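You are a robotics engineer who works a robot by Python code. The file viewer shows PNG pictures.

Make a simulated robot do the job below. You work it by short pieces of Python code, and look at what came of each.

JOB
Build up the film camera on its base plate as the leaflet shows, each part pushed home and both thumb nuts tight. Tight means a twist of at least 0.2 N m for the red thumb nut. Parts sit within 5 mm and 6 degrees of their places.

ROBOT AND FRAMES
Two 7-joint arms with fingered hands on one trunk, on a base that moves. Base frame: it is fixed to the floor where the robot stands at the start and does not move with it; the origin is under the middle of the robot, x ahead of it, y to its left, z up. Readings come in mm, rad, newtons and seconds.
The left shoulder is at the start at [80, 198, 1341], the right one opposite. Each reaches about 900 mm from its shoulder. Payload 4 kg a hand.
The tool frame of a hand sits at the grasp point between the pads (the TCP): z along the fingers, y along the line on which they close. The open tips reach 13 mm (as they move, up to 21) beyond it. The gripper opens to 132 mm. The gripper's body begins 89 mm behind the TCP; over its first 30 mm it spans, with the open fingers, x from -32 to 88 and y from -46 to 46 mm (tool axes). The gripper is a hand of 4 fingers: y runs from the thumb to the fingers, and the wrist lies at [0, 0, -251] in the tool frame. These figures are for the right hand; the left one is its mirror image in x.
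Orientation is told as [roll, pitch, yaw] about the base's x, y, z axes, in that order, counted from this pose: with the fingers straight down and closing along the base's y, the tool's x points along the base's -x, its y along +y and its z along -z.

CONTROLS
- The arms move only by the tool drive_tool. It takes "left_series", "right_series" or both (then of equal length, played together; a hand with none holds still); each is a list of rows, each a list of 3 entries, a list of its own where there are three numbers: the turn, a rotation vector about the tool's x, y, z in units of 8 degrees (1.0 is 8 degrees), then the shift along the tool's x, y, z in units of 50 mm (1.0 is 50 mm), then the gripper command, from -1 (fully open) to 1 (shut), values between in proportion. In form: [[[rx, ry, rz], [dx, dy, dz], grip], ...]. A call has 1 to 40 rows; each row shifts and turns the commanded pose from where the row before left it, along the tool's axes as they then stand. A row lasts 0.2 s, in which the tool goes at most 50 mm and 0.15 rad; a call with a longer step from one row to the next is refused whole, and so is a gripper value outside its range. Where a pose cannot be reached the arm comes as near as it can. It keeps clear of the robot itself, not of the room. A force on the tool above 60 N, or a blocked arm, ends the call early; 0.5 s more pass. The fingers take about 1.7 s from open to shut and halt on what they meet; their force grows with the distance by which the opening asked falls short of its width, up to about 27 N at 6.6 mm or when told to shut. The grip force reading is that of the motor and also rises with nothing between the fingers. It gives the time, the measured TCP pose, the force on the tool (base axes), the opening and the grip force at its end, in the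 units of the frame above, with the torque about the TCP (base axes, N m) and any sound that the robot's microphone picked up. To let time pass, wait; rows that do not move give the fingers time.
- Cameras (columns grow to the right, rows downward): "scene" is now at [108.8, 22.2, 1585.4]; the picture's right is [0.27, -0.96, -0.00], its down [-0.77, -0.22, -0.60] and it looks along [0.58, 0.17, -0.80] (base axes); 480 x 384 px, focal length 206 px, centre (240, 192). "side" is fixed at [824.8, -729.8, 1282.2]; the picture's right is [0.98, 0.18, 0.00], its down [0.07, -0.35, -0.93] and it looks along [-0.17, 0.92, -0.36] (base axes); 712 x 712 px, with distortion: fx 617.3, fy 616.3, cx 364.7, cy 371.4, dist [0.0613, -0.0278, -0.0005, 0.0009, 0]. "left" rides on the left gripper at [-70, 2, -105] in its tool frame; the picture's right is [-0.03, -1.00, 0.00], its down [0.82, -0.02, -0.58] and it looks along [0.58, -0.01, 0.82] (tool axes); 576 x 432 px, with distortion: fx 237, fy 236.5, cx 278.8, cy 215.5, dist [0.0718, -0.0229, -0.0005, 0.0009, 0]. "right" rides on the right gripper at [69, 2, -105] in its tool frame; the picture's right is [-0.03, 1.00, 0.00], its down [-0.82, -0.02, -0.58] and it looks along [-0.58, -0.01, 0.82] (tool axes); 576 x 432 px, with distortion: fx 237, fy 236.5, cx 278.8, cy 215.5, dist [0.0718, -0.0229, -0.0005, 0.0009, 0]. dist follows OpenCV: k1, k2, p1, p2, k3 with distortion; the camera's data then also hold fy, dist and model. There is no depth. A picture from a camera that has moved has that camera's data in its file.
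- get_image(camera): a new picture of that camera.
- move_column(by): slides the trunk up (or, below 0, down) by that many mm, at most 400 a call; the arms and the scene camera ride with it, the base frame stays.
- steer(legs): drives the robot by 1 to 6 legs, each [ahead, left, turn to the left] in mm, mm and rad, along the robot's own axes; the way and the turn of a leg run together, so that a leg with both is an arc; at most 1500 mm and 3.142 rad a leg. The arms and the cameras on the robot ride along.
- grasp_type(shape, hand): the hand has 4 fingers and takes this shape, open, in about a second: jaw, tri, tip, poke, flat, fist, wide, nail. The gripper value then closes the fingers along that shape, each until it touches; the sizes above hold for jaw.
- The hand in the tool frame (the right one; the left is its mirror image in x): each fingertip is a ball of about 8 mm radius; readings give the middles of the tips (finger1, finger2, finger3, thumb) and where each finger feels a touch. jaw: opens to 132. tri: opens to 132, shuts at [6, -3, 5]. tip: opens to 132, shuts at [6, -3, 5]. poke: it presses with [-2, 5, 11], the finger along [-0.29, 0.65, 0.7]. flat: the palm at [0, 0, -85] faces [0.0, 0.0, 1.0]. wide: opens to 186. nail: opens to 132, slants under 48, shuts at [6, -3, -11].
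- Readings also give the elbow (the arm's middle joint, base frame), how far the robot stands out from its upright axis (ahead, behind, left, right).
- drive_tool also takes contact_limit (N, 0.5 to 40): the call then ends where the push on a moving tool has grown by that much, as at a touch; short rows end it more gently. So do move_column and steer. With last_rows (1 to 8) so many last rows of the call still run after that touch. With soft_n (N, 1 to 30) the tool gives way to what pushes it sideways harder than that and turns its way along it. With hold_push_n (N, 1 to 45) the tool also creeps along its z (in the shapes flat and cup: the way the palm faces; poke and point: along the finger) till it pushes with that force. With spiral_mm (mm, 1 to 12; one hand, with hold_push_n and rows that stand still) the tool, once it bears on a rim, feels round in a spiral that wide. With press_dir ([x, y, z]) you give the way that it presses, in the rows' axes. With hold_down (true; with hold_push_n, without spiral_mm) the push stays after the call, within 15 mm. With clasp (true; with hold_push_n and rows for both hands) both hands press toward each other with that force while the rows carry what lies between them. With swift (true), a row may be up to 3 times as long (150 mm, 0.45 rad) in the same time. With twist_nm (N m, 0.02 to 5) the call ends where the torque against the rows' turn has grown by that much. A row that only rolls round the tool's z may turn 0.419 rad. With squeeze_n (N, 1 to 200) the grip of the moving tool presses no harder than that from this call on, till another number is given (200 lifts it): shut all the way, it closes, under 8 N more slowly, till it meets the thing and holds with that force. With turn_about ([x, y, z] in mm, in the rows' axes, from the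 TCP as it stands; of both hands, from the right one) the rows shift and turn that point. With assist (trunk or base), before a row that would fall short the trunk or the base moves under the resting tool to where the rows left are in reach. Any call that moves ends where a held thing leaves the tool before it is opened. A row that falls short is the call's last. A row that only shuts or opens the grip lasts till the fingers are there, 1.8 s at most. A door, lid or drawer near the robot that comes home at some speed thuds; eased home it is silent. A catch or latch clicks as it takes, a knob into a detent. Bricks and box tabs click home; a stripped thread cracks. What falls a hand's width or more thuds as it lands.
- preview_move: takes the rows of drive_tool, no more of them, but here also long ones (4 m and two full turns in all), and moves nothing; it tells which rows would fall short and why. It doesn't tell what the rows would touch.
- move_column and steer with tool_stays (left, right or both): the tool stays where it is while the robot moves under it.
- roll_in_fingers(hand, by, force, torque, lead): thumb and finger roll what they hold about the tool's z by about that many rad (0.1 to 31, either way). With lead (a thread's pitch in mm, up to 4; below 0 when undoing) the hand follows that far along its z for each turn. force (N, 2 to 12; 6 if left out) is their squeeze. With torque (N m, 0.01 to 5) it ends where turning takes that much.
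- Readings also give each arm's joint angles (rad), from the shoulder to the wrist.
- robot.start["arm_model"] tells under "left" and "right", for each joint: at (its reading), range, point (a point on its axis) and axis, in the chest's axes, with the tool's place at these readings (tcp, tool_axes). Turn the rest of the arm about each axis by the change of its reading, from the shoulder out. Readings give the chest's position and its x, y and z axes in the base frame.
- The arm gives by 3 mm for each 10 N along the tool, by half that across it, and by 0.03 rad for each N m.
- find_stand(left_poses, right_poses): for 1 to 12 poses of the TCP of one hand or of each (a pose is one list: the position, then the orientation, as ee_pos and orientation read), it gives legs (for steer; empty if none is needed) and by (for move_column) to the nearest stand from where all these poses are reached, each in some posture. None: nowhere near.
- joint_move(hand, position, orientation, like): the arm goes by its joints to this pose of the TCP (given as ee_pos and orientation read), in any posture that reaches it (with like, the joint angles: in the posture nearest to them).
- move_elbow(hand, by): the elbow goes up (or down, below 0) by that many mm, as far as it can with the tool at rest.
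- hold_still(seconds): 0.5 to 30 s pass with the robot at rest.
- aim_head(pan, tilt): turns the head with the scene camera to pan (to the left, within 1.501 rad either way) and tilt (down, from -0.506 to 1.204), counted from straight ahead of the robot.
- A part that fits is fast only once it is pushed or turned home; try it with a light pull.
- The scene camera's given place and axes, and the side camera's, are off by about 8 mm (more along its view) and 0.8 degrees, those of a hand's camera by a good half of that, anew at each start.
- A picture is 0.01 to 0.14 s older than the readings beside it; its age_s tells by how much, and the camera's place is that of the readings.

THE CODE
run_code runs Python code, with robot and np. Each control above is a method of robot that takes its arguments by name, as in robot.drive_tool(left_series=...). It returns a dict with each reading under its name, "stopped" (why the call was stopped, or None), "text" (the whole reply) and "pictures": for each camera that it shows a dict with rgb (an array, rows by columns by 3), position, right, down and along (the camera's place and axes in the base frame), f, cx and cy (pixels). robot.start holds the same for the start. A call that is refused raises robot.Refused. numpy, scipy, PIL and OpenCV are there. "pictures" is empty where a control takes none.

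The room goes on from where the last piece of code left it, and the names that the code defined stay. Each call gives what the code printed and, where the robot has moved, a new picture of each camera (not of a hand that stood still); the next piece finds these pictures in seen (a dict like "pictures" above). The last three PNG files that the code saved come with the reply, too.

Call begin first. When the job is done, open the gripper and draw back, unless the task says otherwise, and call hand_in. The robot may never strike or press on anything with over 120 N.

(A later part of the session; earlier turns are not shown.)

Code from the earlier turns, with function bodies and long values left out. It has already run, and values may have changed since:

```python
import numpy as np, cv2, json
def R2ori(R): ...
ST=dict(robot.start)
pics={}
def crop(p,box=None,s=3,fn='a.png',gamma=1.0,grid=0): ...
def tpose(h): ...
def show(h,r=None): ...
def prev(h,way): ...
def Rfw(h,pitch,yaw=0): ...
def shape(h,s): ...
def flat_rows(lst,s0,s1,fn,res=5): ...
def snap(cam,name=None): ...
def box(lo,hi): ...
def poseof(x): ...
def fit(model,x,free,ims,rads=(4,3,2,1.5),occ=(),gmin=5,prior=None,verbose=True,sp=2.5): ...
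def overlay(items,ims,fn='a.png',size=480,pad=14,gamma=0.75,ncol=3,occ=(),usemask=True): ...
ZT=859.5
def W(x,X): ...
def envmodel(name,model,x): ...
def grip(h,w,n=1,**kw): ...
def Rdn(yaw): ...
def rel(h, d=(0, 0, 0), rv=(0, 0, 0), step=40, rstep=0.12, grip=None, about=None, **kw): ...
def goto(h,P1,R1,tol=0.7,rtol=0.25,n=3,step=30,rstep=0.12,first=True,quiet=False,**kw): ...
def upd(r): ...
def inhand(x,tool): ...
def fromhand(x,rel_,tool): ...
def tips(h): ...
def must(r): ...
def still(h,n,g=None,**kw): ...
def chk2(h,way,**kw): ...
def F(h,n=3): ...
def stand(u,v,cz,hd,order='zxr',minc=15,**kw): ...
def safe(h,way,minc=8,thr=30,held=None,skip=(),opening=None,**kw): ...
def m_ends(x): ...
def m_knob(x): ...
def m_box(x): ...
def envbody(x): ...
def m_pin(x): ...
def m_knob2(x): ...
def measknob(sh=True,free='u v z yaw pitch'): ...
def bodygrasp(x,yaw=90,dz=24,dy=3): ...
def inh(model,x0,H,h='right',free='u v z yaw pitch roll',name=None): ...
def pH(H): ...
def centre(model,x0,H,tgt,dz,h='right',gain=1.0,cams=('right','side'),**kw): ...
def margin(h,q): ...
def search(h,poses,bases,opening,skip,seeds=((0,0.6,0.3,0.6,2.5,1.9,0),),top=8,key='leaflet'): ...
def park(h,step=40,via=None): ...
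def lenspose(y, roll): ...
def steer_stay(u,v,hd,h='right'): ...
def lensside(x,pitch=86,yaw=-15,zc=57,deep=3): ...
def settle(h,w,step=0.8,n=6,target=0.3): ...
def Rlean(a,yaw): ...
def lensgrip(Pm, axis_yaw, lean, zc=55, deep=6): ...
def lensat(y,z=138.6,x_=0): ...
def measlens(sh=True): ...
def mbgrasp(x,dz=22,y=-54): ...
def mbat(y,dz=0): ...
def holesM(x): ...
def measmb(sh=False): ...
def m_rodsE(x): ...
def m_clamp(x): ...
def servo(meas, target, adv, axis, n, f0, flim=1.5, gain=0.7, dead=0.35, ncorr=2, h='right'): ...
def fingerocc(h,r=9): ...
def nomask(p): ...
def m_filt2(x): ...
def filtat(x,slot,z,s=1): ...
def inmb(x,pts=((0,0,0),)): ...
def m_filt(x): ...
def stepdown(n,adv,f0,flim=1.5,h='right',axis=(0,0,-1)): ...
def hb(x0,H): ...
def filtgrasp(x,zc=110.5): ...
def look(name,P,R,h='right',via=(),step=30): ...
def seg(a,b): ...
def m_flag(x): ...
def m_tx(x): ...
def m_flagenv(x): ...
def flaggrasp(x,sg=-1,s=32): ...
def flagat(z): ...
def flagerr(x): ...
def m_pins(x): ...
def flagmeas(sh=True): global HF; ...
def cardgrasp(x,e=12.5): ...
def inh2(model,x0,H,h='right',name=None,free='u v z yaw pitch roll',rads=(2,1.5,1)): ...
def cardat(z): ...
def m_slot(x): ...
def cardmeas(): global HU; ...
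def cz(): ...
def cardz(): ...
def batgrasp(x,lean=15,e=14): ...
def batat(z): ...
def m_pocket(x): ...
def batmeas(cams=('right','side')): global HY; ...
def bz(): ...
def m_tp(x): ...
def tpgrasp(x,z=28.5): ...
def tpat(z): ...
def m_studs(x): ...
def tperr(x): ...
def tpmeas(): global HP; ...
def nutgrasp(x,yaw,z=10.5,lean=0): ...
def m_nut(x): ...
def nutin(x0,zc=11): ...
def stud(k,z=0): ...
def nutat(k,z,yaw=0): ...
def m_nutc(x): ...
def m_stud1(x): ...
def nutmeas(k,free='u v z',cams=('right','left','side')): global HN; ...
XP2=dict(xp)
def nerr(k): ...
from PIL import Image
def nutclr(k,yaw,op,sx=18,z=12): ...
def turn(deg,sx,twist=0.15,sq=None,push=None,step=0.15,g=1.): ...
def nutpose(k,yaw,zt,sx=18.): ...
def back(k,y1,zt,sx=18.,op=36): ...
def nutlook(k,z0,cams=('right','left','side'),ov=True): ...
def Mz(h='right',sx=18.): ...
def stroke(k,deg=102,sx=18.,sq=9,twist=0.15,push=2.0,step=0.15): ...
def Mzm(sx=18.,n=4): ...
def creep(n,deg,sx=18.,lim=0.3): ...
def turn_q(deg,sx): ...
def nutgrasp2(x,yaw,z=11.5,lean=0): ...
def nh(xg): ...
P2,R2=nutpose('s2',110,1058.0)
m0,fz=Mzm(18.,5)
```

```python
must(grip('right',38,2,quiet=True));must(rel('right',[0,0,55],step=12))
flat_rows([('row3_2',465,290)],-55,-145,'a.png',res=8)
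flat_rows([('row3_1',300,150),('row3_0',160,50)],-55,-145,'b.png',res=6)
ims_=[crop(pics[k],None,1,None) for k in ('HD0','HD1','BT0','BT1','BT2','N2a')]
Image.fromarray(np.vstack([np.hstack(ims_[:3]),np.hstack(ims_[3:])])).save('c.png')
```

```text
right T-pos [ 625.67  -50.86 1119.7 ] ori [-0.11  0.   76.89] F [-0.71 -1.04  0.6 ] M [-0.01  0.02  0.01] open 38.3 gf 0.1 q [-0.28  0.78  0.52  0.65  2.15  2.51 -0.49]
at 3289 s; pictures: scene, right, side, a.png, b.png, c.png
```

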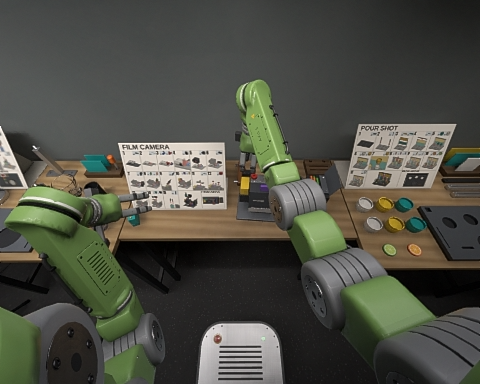

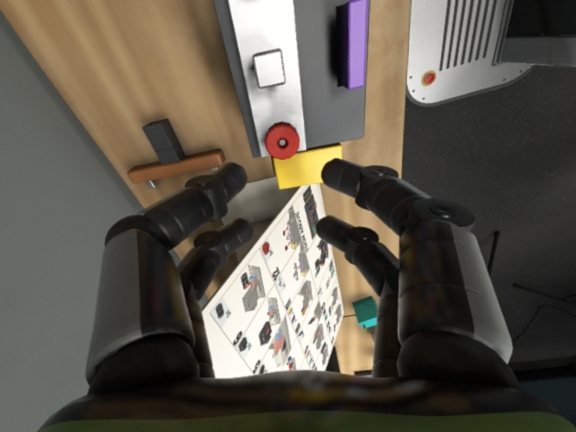

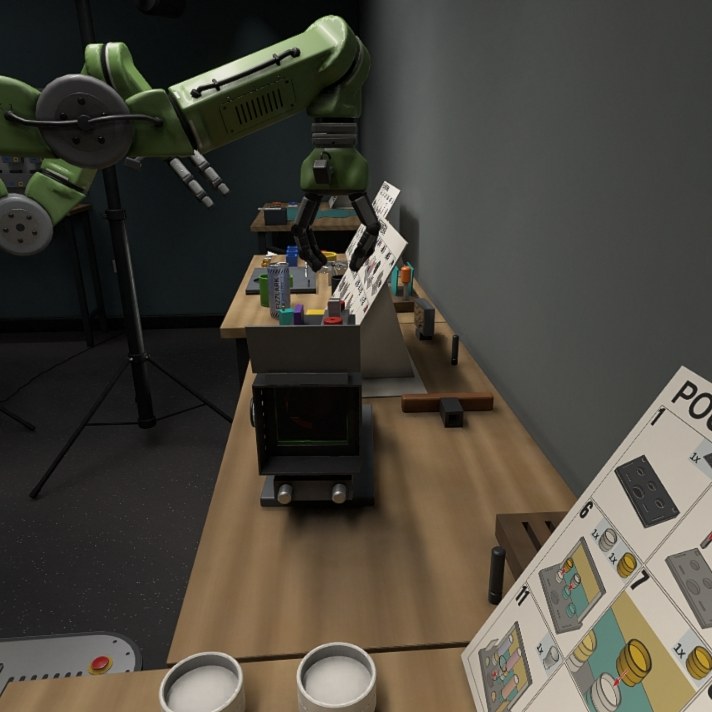

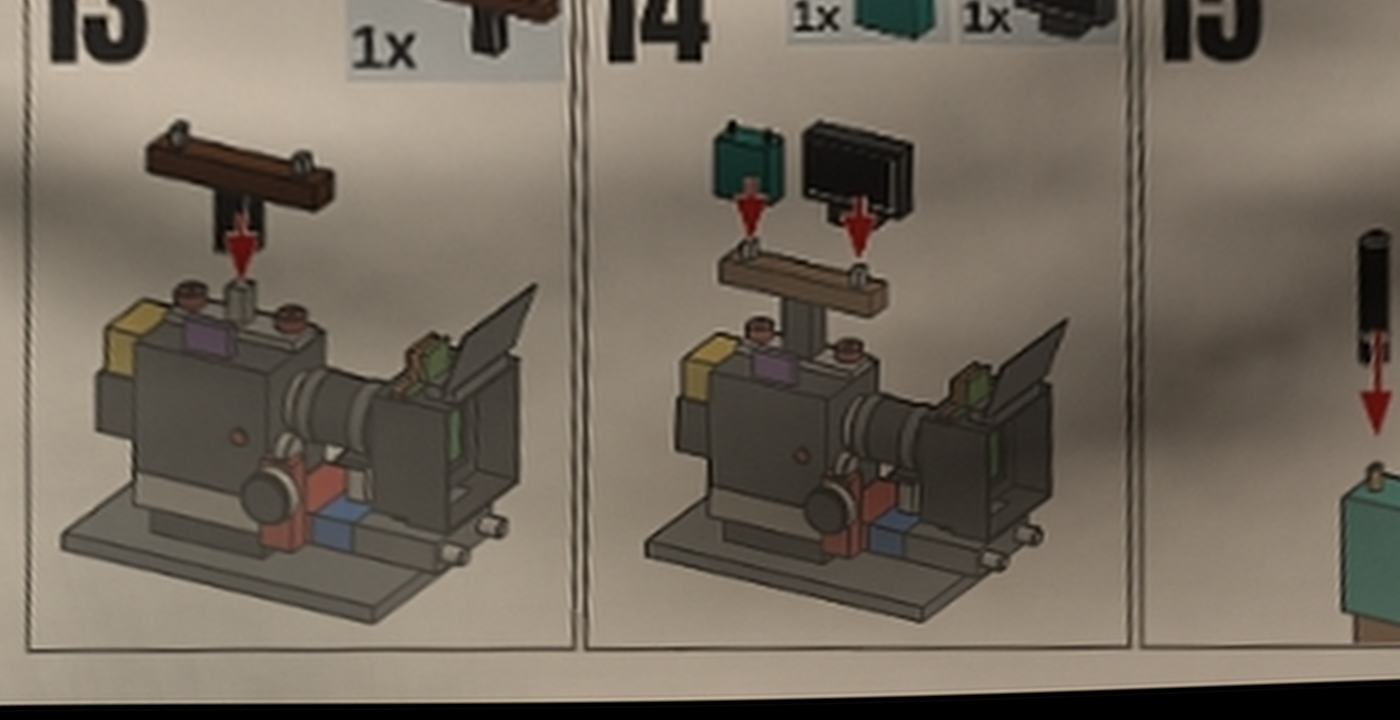

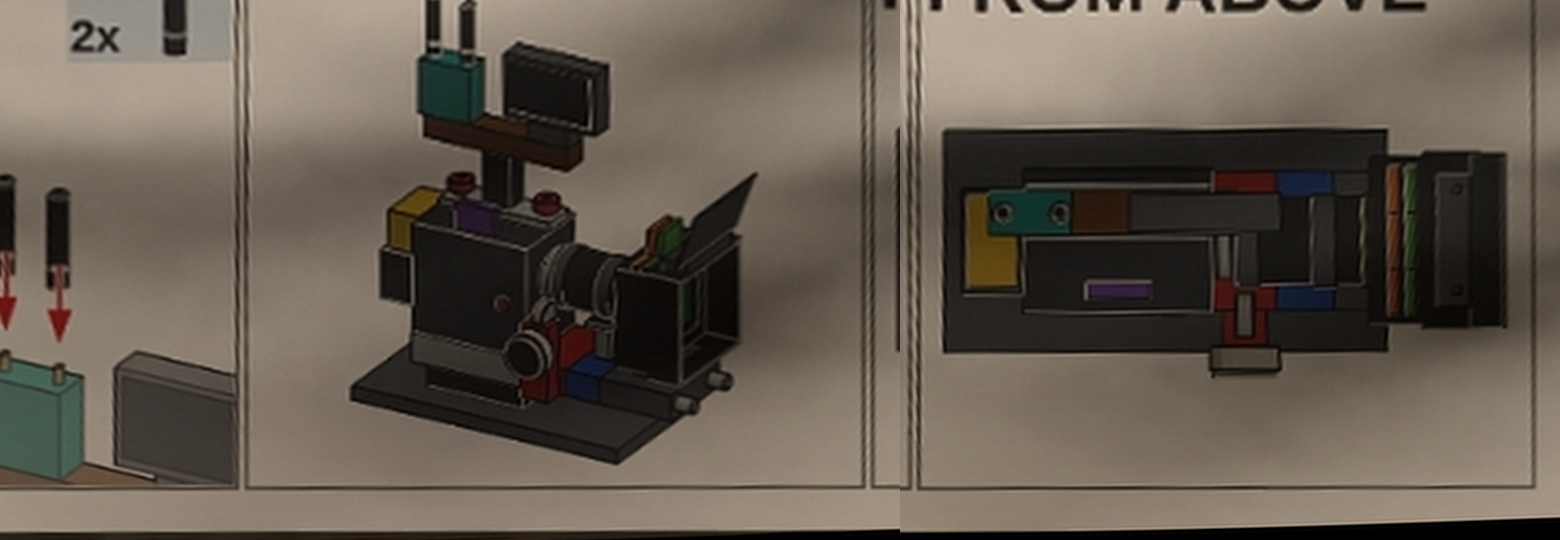

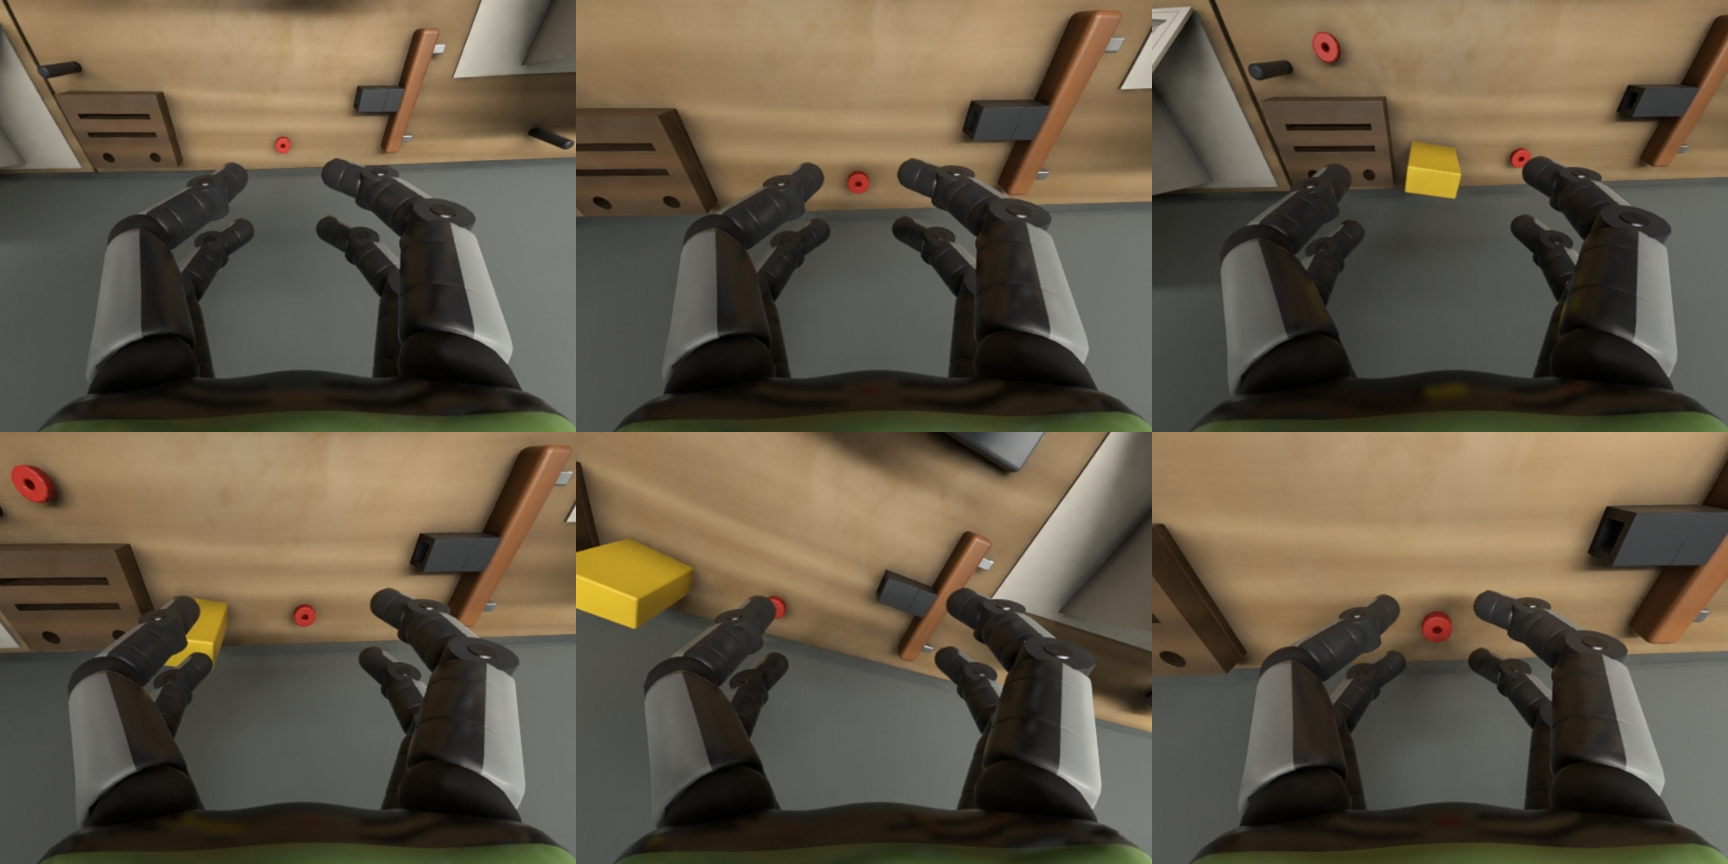

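```python
def m_hd(x):
    a,b,hs,t=x['a'],x['b'],x['hs'],x['t']
    return [box([-a,-b,0],[a,b,hs]),box([x['x0'],-x['w'],hs],[x['x1'],x['w'],hs+t])]+[box([x[k]-x['p'],-x['q'],hs+t],[x[k]+x['p'],x['q'],hs+t+x['ph']]) for k in('p0','p1')]
XHD=dict(u=806,v=-74,z=ZT+13,yaw=2,pitch=0,roll=-90,a=13,b=13,hs=52,t=22,w=13,x0=-75,x1=72,p0=-58,p1=55,p=5,q=5,ph=13)
ks=['HD0','HD1','BT0','BT1','BT2','N2a'];ims=[pics[k] for k in ks]
overlay([(m_hd,XHD)],ims,size=600)
```

```text
at 3289 s; pictures: a.png
```

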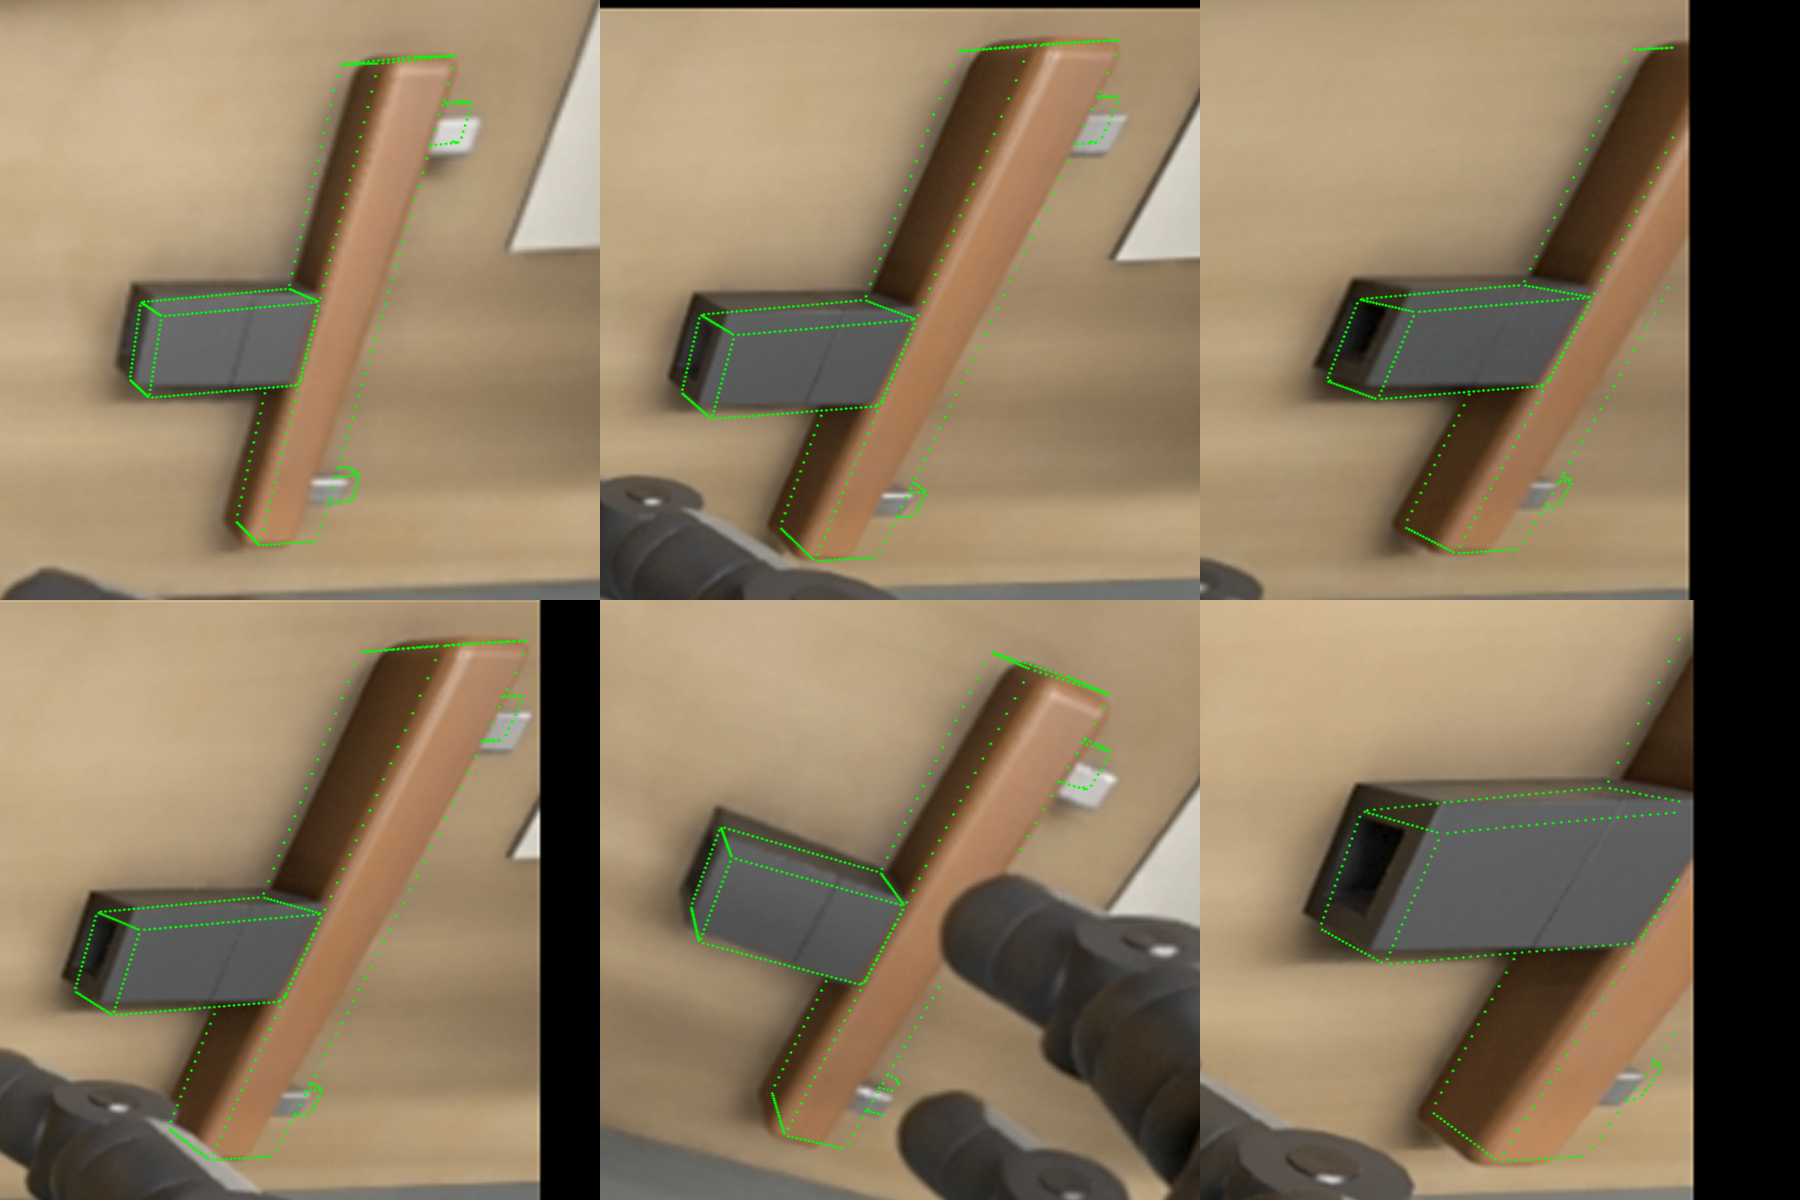

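```python
def m_hd2(x): return m_hd(dict(x,z=x['z']))
x=dict(XHD,u=803,v=-77,yaw=-1,a=14,b=14,z=ZT+14,hs=55,t=19,w=14,x0=-72,x1=74,p0=-53,p1=56)
x=fit(m_hd,x,'u v yaw hs t x0 x1 a p0 p1',ims,rads=(5,4,3))
x=fit(m_hd,x,'u v z yaw hs t x0 x1 a b w p0 p1 p q ph',ims,rads=(3,2,1.5,1))
XHD=x;overlay([(m_hd,XHD)],ims,size=600)
```

```text
u=800.4(0.1) v=-79.4(0.1) yaw=-2.5(0.1) hs=55.4(0.2) t=18.3(0.2) x0=-73.0(0.2) x1=72.7(0.3) a=14.2(0.1) p0=-55.3(0.2) p1=54.7(0.4) | n,med: [(313, 0.45), (290, 0.66), (232, 0.77), (267, 0.5), (306, 1.07), (181, 0.66)]
u=800.6(0.1) v=-78.8(0.2) z=872.2(0.4) yaw=-2.4(0.1) hs=56.5(0.2) t=19.1(0.2) x0=-73.2(0.2) x1=73.7(0.3) a=14.2(0.1) b=13.3(0.2) w=12.5(0.1) p0=-55.5(0.3) p1=53.0(1.2) p=4.5(0.2) q=9.4(2.1) ph=5.5(2.5) | n,med: [(283, 0.29), (258, 0.4), (209, 0.41), (242, 0.31), (252, 0.8), (112, 1.02)]
at 3289 s; pictures: a.png
```

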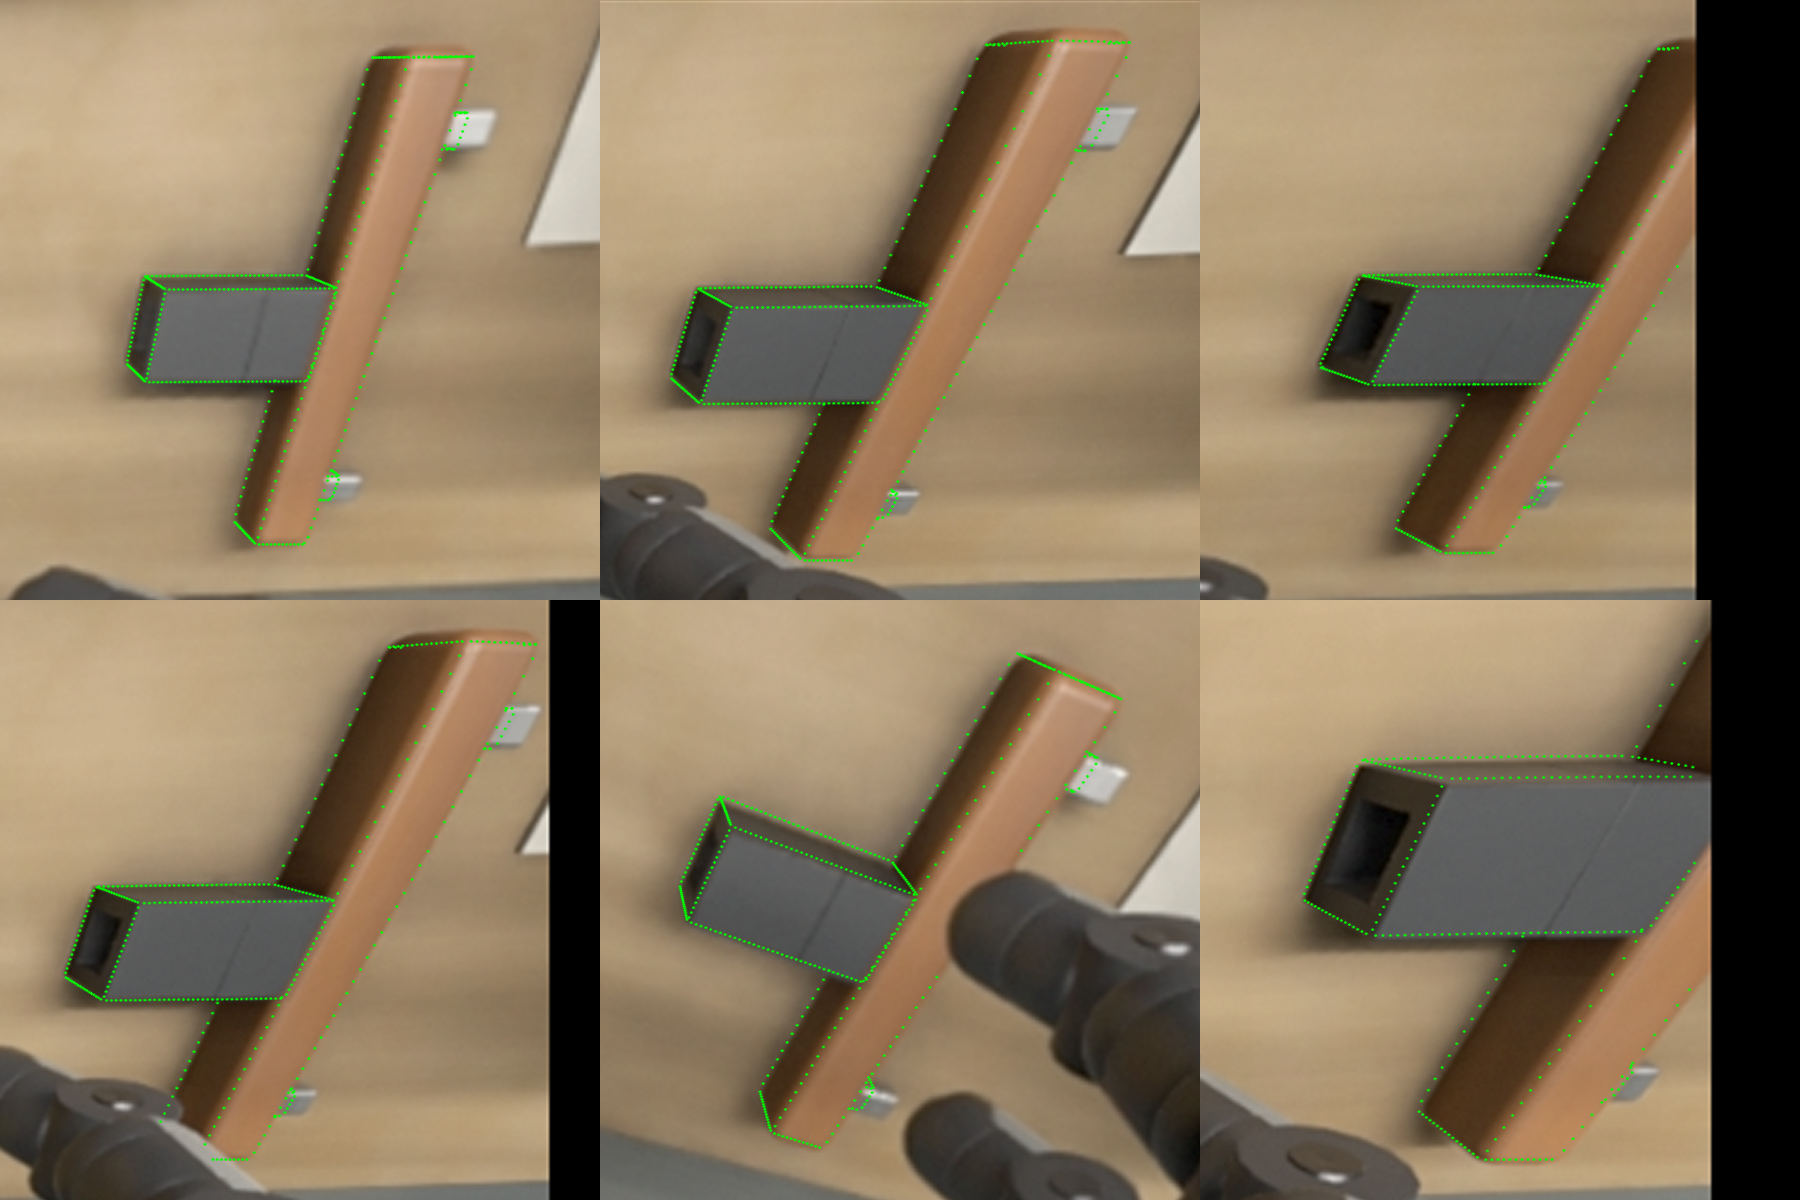

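```python
x=dict(XHD,p0=-55.3,p1=55.3,q=4.5,ph=14,p=4.5,x0=-74.5,x1=74.5,z=ZT+13.3)
XHD=fit(m_hd,x,'u v yaw ph p0 p1 p hs t',ims[:4],rads=(2,1.5,1));envmodel('handle',m_hd,XHD)
RH=np.array([[0,1,0],[0,0,1],[1,0,0.]])  # columns: tool x,y,z in handle frame
def hdgrasp(x,zc=26.0,y=-0.5):
    Pm,Rm=poseof(x);R=Rm@RH;return W(x,[0,y,zc])-R@[0,0,5],R
def hdat(z,dy=0): p_=W(XP2,[0,0,8+z]);return dict(XHD,u=p_[0],v=p_[1],z=p_[2],yaw=XP2['yaw']-90+dy,pitch=0,roll=0)
Pg,Rg=hdgrasp(XHD);print(Pg,np.degrees(R2ori(Rg)))
o=search('right',[(Pg+[0,0,150],Rg),(Pg,Rg)],[(u,v,cz,0) for u in(130,150,172) for v in(-60,0,60) for cz in(1390,1420)],48,('table','handle'),seeds=((-0.2,0.7,0.3,0.6,2.5,1.9,2.6),),key='leaflet',top=5)
Pm_,Rm_=hdgrasp(hdat(12));print(Pm_,Rm_)
o=search('right',[(Pm_+[0,0,50],Rm_),(Pm_,Rm_)],[(u,v,cz,0) for u in(-120,-90,-60) for v in(-130,-60,0) for cz in(1350,1420)],30,('table','handle'),seeds=((0,0.2,0.5,1.5,2.5,3.0,-2.0),(0,0.2,0.5,1.5,1.5,3.5,-1.0),(0,0.,0.5,1.5,0.5,2.5,0)),key='card',top=8)
print(robot.start['arm_model']['right'].keys(),[j['range'] for j in robot.start['arm_model']['right']['joints']] if 'joints' in robot.start['arm_model']['right'] else '')
```

```text
u=800.1(0.1) v=-79.4(0.1) yaw=-2.4(0.1) ph=16.6(0.4) p0=-55.0(0.2) p1=56.0(0.4) p=4.6(0.1) hs=56.4(0.2) t=19.2(0.2) | n,med: [(307, 0.36), (282, 0.3), (217, 0.42), (265, 0.37)]
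[801.14 -53.39 878.3 ] [  0.     0.   -92.36]
(172, 60, 1390, 0) {'apron': 35, 'body': 34, 'card': 28, 'topplate': 18, 'nut1': 30} 0.26 [-0.15  0.54  0.67  0.68  2.22  2.41  2.41] [-0.15  0.65  0.21  0.68  2.55  1.87  2.74]
(150, 60, 1390, 0) {'apron': 35, 'topplate': 37} 0.21 [-0.15  0.67  0.55  0.61  2.29  2.32  2.48] [-0.15  0.84  0.07  0.53  2.61  1.73  2.8 ]
(172, 60, 1420, 0) {'apron': 35, 'topplate': 39} 0.19 [-0.15  0.53  0.6   0.7   2.29  2.31  2.49] [-0.15  0.72  0.12  0.59  2.62  1.72  2.81]
(172, 0, 1390, 0) {'apron': 35, 'card': 39, 'topplate': 24} 0.13 [-0.26  0.61  0.6   0.65  2.25  2.37  2.55] [-0.26  0.75  0.13  0.61  2.58  1.8   2.87]
(150, 60, 1420, 0) {'apron': 35} 0.09 [-0.15  0.67  0.48  0.62  2.35  2.22  2.54] [-0.15  1.11 -0.21  0.33  2.73  1.45  2.91]
[ 613.04 -112.33 1084.57] [[ 0.   -0.08  1.  ]
 [ 0.   -1.   -0.08]
 [ 1.    0.    0.  ]]
(-120, -130, 1350, 0) {'body': 8, 'lens': 35, 'card': 16, 'battery': 23, 'topplate': 7, 'nut1': -3, 'nut2': -3} 0.31 [-0.53  0.46 -0.08  1.56  1.83  0.82 -0.81] [-0.53  0.47 -0.15  1.48  1.68  0.75 -0.57]
(-120, -130, 1350, 0) {'body': 8, 'lens': 35, 'card': 16, 'battery': 23, 'topplate': 7, 'nut1': -3, 'nut2': -3} 0.97 [-0.53  0.11  0.69  1.03  1.72  0.77 -0.63] [-0.53  0.15  0.55  1.01  1.57  0.73 -0.42]
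(-120, -130, 1420, 0) {'body': 8, 'lens': 35, 'card': 16, 'battery': 23, 'topplate': 7, 'nut1': -3, 'nut2': -3} 0.81 [-0.53  0.16  0.53  0.96  1.49  0.72 -0.32] [-0.53  0.25  0.36  0.91  1.3   0.72 -0.08]
(-120, -60, 1350, 0) {'body': 8, 'lens': 35, 'card': 16, 'battery': 23, 'topplate': 7, 'nut1': -3, 'nut2': -3} 0.32 [-0.39  0.37 -0.07  1.69  2.05  0.72 -0.96] [-0.39  0.37 -0.14  1.61  1.89  0.63 -0.71]
(-120, -60, 1350, 0) {'body': 8, 'lens': 35, 'card': 16, 'battery': 23, 'topplate': 7, 'nut1': -3, 'nut2': -3} 0.84 [-0.39 -0.05  0.82  1.08  1.9   0.63 -0.72] [-0.39 -0.    0.65  1.09  1.73  0.58 -0.5 ]
(-120, -60, 1420, 0) {'body': 8, 'lens': 35, 'card': 16, 'battery': 23, 'topplate': 7, 'nut1': -3, 'nut2': -3} 0.87 [-0.39  0.01  0.63  1.04  1.63  0.56 -0.37] [-0.39  0.1   0.42  1.03  1.4   0.55 -0.11]
(-120, 0, 1350, 0) {'body': 8, 'lens': 35, 'card': 16, 'battery': 23, 'topplate': 7, 'nut1': -3, 'nut2': -3} 0.32 [-0.26  0.31 -0.06  1.77  2.28  0.64 -1.12] [-0.26  0.31 -0.13  1.69  2.12  0.52 -0.86]
(-120, 0, 1350, 0) {'body': 8, 'lens': 35, 'card': 16, 'battery': 23, 'topplate': 7, 'nut1': -3, 'nut2': -3} 0.69 [-0.26 -0.18  0.97  1.04  2.07  0.49 -0.79] [-0.26 -0.12  0.77  1.08  1.88  0.44 -0.56]
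dict_keys(['at', 'range', 'point', 'axis', 'slides', 'tcp', 'tool_axes'])
at 3289 s; pictures: none, as the robot has not moved
```

```python
Pg,Rg=hdgrasp(XHD,27.0)
shape('right','jaw') if False else None
grip('right',48,2,quiet=True)
way=[([610,-90,1135],Rdn(20)),([605,-120,1135],Rdn(-40)),([605,-130,1130],Rg)]
prev('right',way);safe('right',way,step=25)
stand(158,55,1423,0,'x');show('right')
```

```text
every row is in reach
right fingertips at the last pose, as now bent (base frame): [[644.0, 66.0, 1124.0], [653.0, 31.0, 1123.0], [591.0, 16.0, 1123.0], [582.0, 51.0, 1124.0]]
check right IKfail [] near {} q_end [-0.15  0.59  0.67  0.8   1.85  2.85  2.04]
right T-pos [ 605.84 -130.89 1129.3 ] ori [ -0.11  -0.29 -92.36] F [ 0.32 -0.71  0.1 ] M [-0.03 -0.01  0.  ] open 47.7 gf 0.1 q [-0.15  0.53  0.86  0.59  2.05  2.62  2.24] 
base check {('right', 'topplate'): 39}
stand (array([163.07,  52.15,   0.  ]), np.float64(0.17188733853924712)) 1433.2
right T-pos [ 789.95  -62.59 1129.9 ] ori [ -0.17  -0.4  -92.13] F [ 0.19  0.67 -0.6 ] M [ 0.   -0.02 -0.02] open 47.7 gf 0.0 q [-0.15  0.52  0.87  0.59  2.04  2.63  2.24]
at 3298 s; pictures: scene, right, left, side
```

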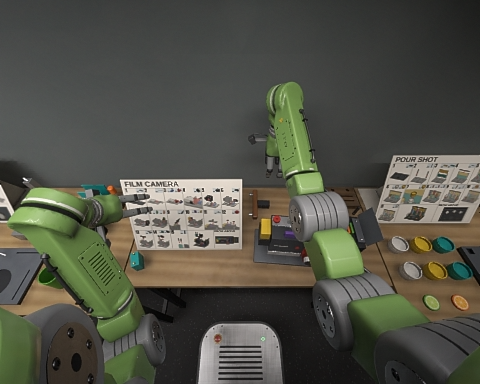

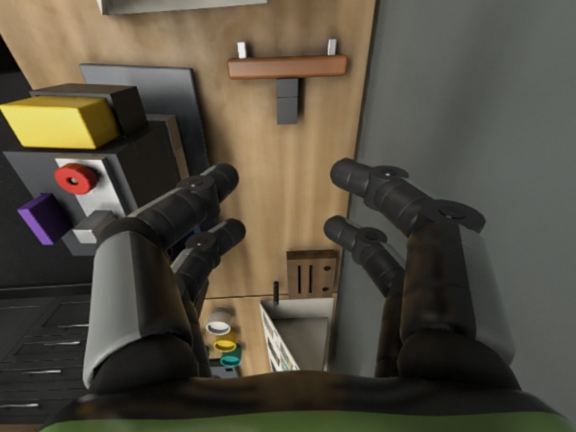

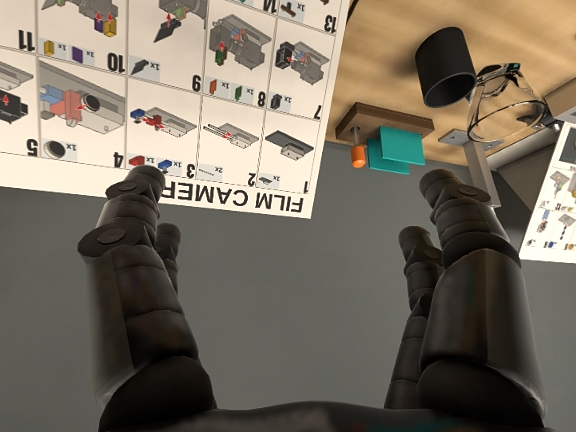

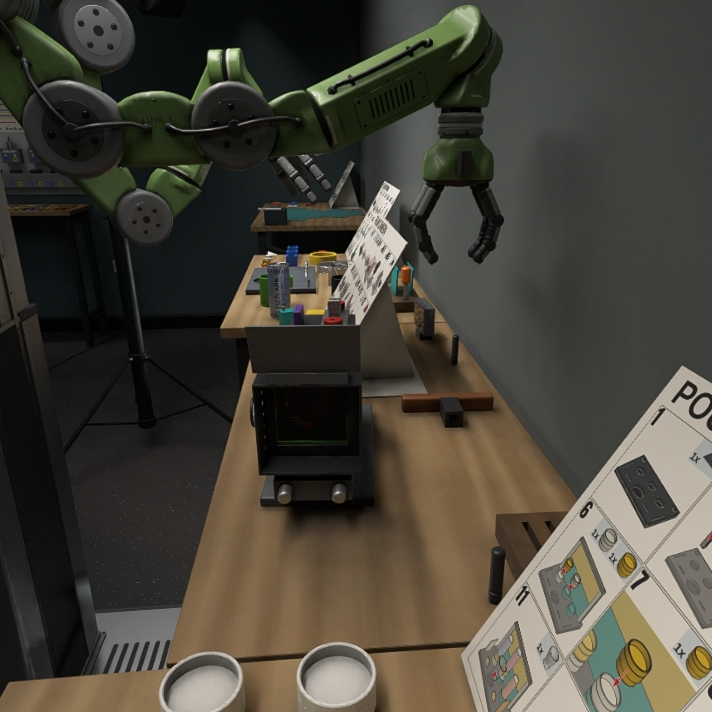

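```python
snap('right','HD2')
safe('right',[(Pg+[0,-5,170],Rg)],step=30,quiet=True);still('right',2,quiet=True);snap('right','HD3')
r=upd(robot.move_column(by=-25,tool_stays='right'));print(ST['chest position'])
prev('right',[(Pg+[0,0,50],Rg),(Pg,Rg)]);chk2('right',[(Pg+[0,0,50],Rg),(Pg,Rg)],thr=60,skip=('table',))
safe('right',[(Pg+[0,0,50],Rg)],step=20);still('right',2,quiet=True);snap('right','HD4');ps=snap('side')
x=fit(m_hd,XHD,'u v yaw',['HD3','HD4'],rads=(3,2,1.5,1));overlay([(m_hd,x)],['HD3','HD4',ps],size=600)
```

```text
check right IKfail [] near {} q_end [-0.15  0.57  0.55  0.73  2.27  2.34  2.46]
[145.1, 98.2, 1407.0]
every row is in reach
right fingertips at the last pose, as now bent (base frame): [[813.0, 195.0, 872.0], [821.0, 160.0, 871.0], [759.0, 145.0, 871.0], [750.0, 180.0, 872.0]]
check right IKfail [] near {'wall': (43, 0, 'finger'), 'leaflet': (47, 0, 'cam'), 'handle': (2, 1, 'finger'), 'topplate': (33, 1, 'arm'), 'card': (44, 1, 'arm'), 'nut1': (44, 1, 'arm'), 'apron': (35, 1, 'finger'), 'body': (47, 1, 'arm')} q_end [-0.16  0.75  0.09  0.63  2.6   1.76  2.8 ]
check right IKfail [] near {} q_end [-0.16  0.66  0.24  0.73  2.48  2.    2.68]
right T-pos [801.54 -52.59 926.8 ] ori [  0.17  -0.06 -92.59] F [-0.14 -1.21 -0.4 ] M [ 0.02 -0.01  0.  ] open 47.5 gf 0.0 q [-0.16  0.67  0.23  0.74  2.48  1.99  2.69] 
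u=799.6(0.1) v=-79.8(0.1) yaw=-2.2(0.1) | n,med: [(224, 0.54), (157, 0.34)]
at 3303 s; pictures: scene, right, left, side, a.png
```

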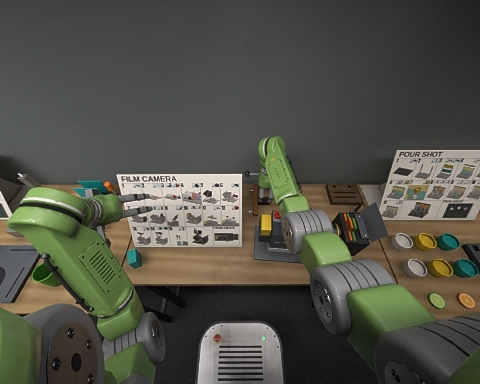

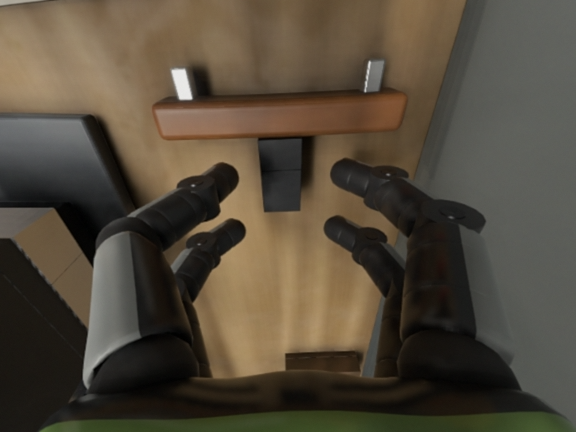

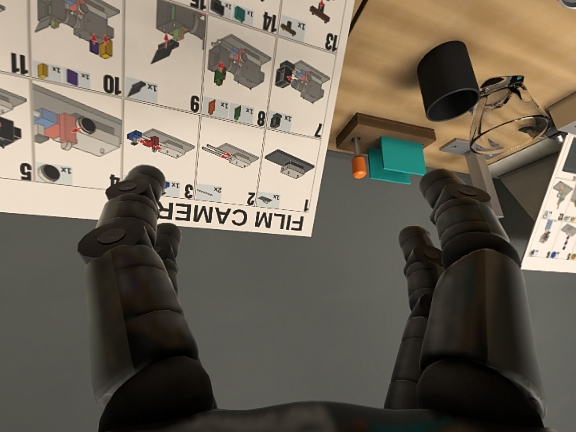

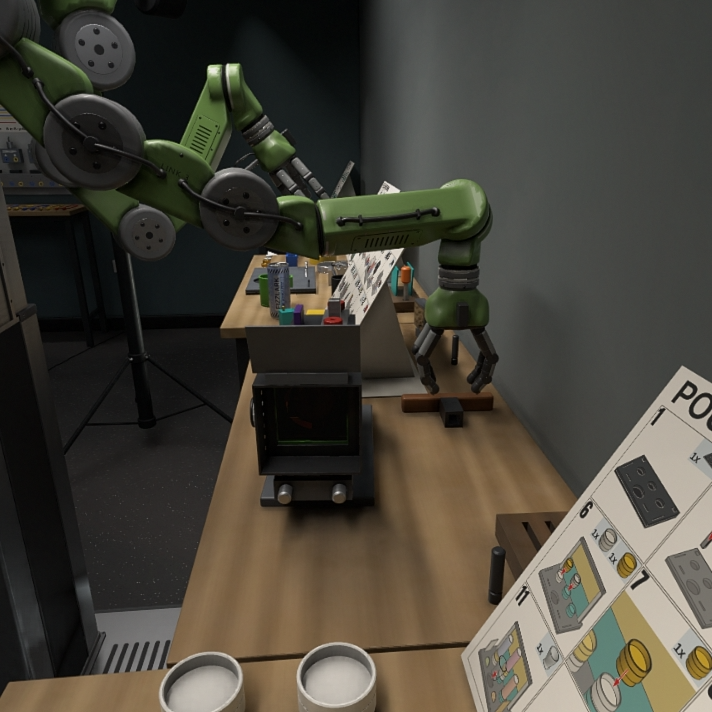

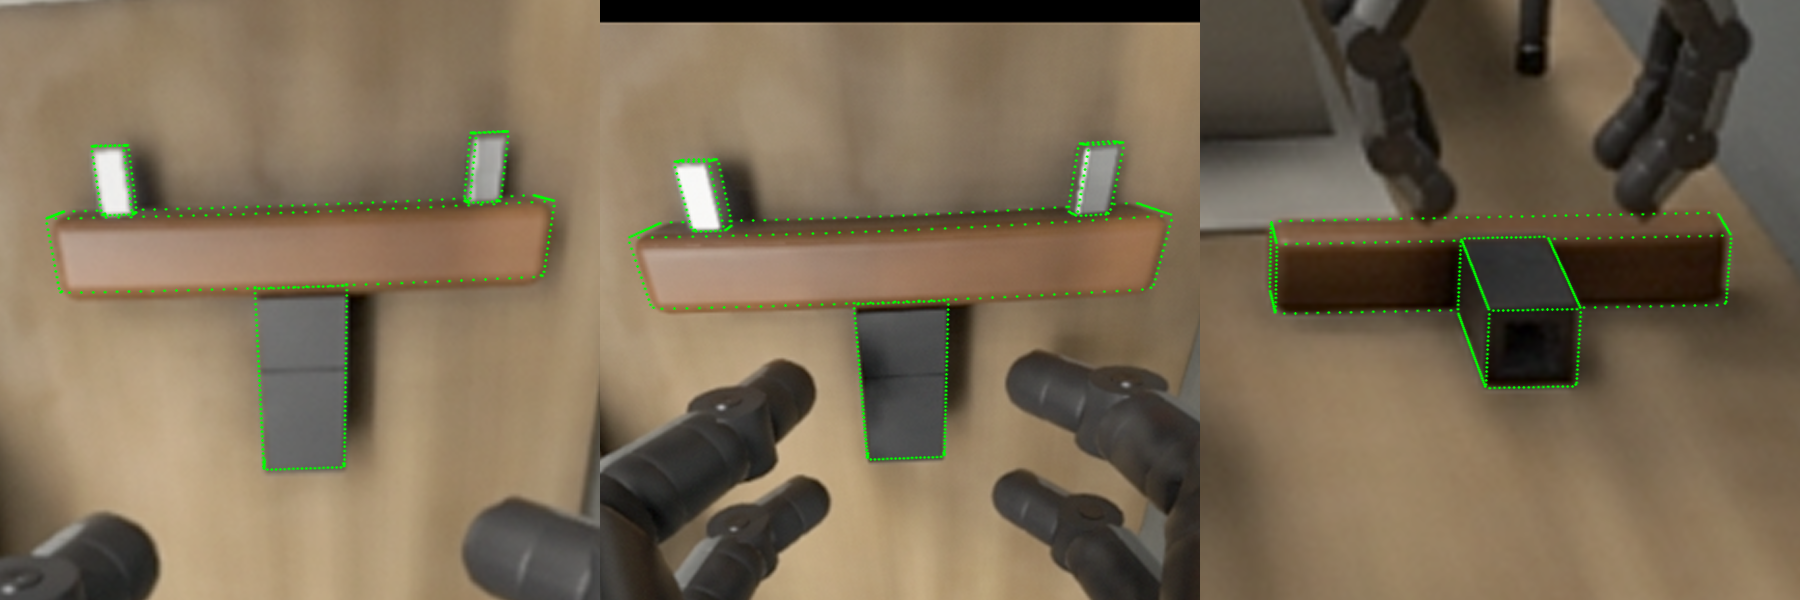

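```python
XHD=fit(m_hd,x,'u v yaw hs t ph p0 p1 p a b w x0 x1',['HD2','HD3','HD4',ps,'HD0','HD1'],rads=(2,1.5,1));envmodel('handle',m_hd,XHD)
Pg,Rg=hdgrasp(XHD,XHD['hs']-29.5);f0=F('right')
goto('right',Pg+[0,0,22],Rg,step=8);p=nomask(snap('right'));x=fit(m_hd,XHD,'u v yaw',[snap('right')],rads=(2,1.5,1));Pg,Rg=hdgrasp(x,XHD['hs']-29.5)
goto('right',Pg,Rg,step=4,contact_limit=4);print(F('right')-f0)
p=snap('right');x=fit(m_hd,x,'u v yaw',[p],rads=(2,1.5,1));print(inhand(x,p['tool']))
```

```text
u=799.6(0.1) v=-79.5(0.2) yaw=-2.5(0.1) hs=56.8(0.2) t=18.7(0.1) ph=15.2(0.2) p0=-55.4(0.2) p1=55.2(0.2) p=4.1(0.1) a=13.9(0.1) b=13.6(0.3) w=12.2(0.1) x0=-74.6(0.2) x1=72.5(0.2) | n,med: [(306, 0.41), (251, 0.34), (222, 0.44), (258, 0.32), (293, 0.41), (281, 0.24)]
right at [801.27 -52.17 900.73] err [-0.45 -0.07 -0.43] [ 0.07 -0.03  0.16] F [-0.63 -0.03 -0.8 ] q [-0.16  0.71  0.15  0.69  2.54  1.87  2.76] chestz 1407.1
u=799.6(0.1) v=-79.8(0.1) yaw=-2.4(0.1) | n,med: [(206, 0.46)]
right at [802.7  -53.58 877.72] err [-1.96  0.98  0.58] [-0.4   0.16  0.28] F [-0.32 -0.01  0.3 ] q [-0.16  0.75  0.08  0.64  2.6   1.77  2.8 ] chestz 1407.1
[-0.67 -0.04  0.32]
u=800.6(0.1) v=-79.6(0.1) yaw=-2.5(0.1) | n,med: [(158, 0.41)]
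(array([-26.06,  -0.73,   4.73]), array([[ 0.  , -0.01,  1.  ],
       [ 1.  , -0.  , -0.  ],
       [ 0.  ,  1.  ,  0.01]]))
at 3314 s; pictures: scene, right, side
```

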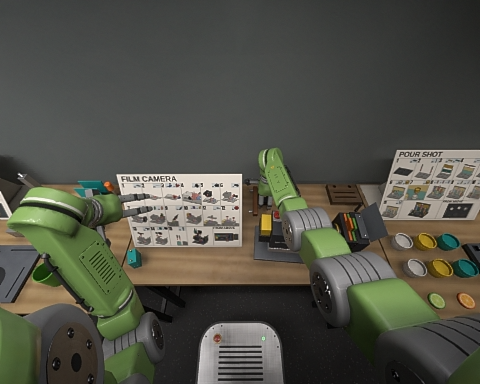

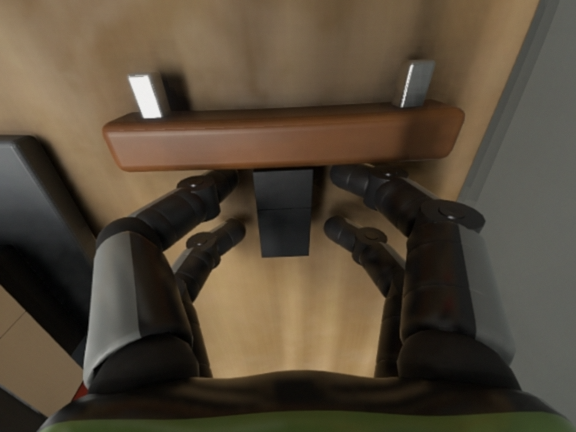

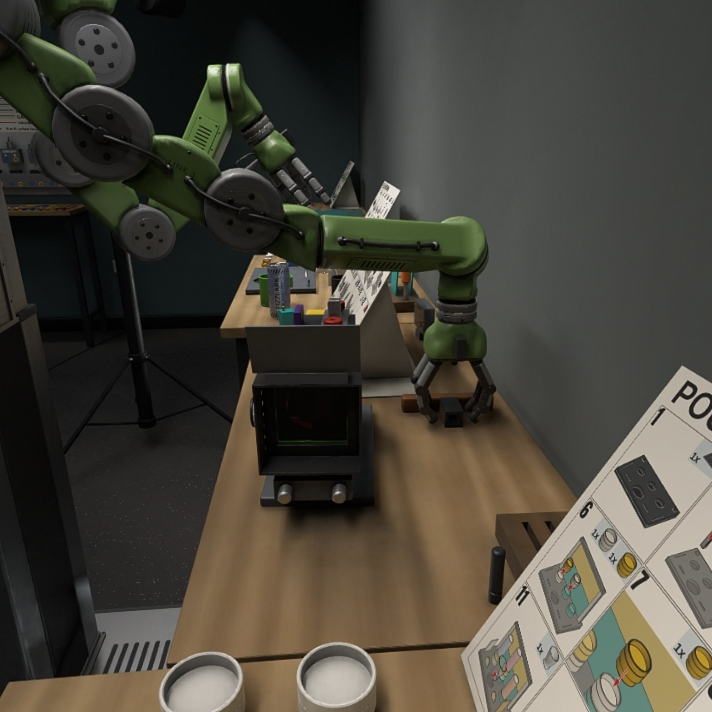

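```python
XHD=x;must(rel('right',[-0.7,1.4,0],step=2,quiet=True))
grip('right',None,3,squeeze_n=20);tips('right');print(F('right')-f0)
HH=inhand(fit(m_hd,XHD,'u v yaw',[snap('right')],rads=(2,1.5,1)),tpose('right'))
must(rel('right',[0,0,15],step=4,quiet=True));print(F('right')-f0);must(rel('right',[0,0,25],step=8));tips('right')
HH=inh(m_hd,XHD,HH);print(HH);p=snap('right');overlay([(m_hd,fromhand(XHD,HH,p['tool']))],[p,snap('side')],size=600)
```

```text
right T-pos [801.42 -51.93 878.4 ] ori [  0.17   0.46 -92.82] F [-0.41  0.01  0.1 ] M [-0.02 -0.01 -0.03] open 21.7 gf 14.3 q [-0.16  0.74  0.08  0.65  2.6   1.77  2.8 ] 
tips [[18.6, 21.2, 5.8], [-18.0, 21.7, 6.3], [-17.5, -20.0, 6.9], [17.8, -21.5, 6.5]] touch [[17.8, 14.3, 5.7], [-18.7, 14.5, 5.9], [-18.6, -13.5, 6.0], [18.7, -14.8, 4.8]]
[-0.14 -0.09 -0.2 ]
u=800.4(0.2) v=-79.4(0.1) yaw=-2.5(0.1) | n,med: [(118, 0.54)]
[-0.17 -0.09 -1.61]
right T-pos [800.15 -50.53 920.  ] ori [  0.29   0.29 -92.76] F [ 0.07  2.06 -1.6 ] M [-0.08 -0.01  0.02] open 24.5 gf 19.8 q [-0.16  0.67  0.2   0.74  2.5   1.96  2.71] 
tips [[18.3, 18.6, 5.3], [-18.2, 18.8, 6.2], [-17.9, -18.4, 4.8], [18.5, -20.0, 5.2]] touch [[18.4, 14.6, 5.4], [-17.7, 14.7, 5.8], [-18.3, -14.0, 4.9], [18.2, -14.4, 5.4]]
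(array([-27.51,  -0.14,   1.85]), array([[ 0.01, -0.03,  1.  ],
       [ 1.  ,  0.03, -0.01],
       [-0.03,  1.  ,  0.03]]))
at 3319 s; pictures: scene, right, side, a.png
```

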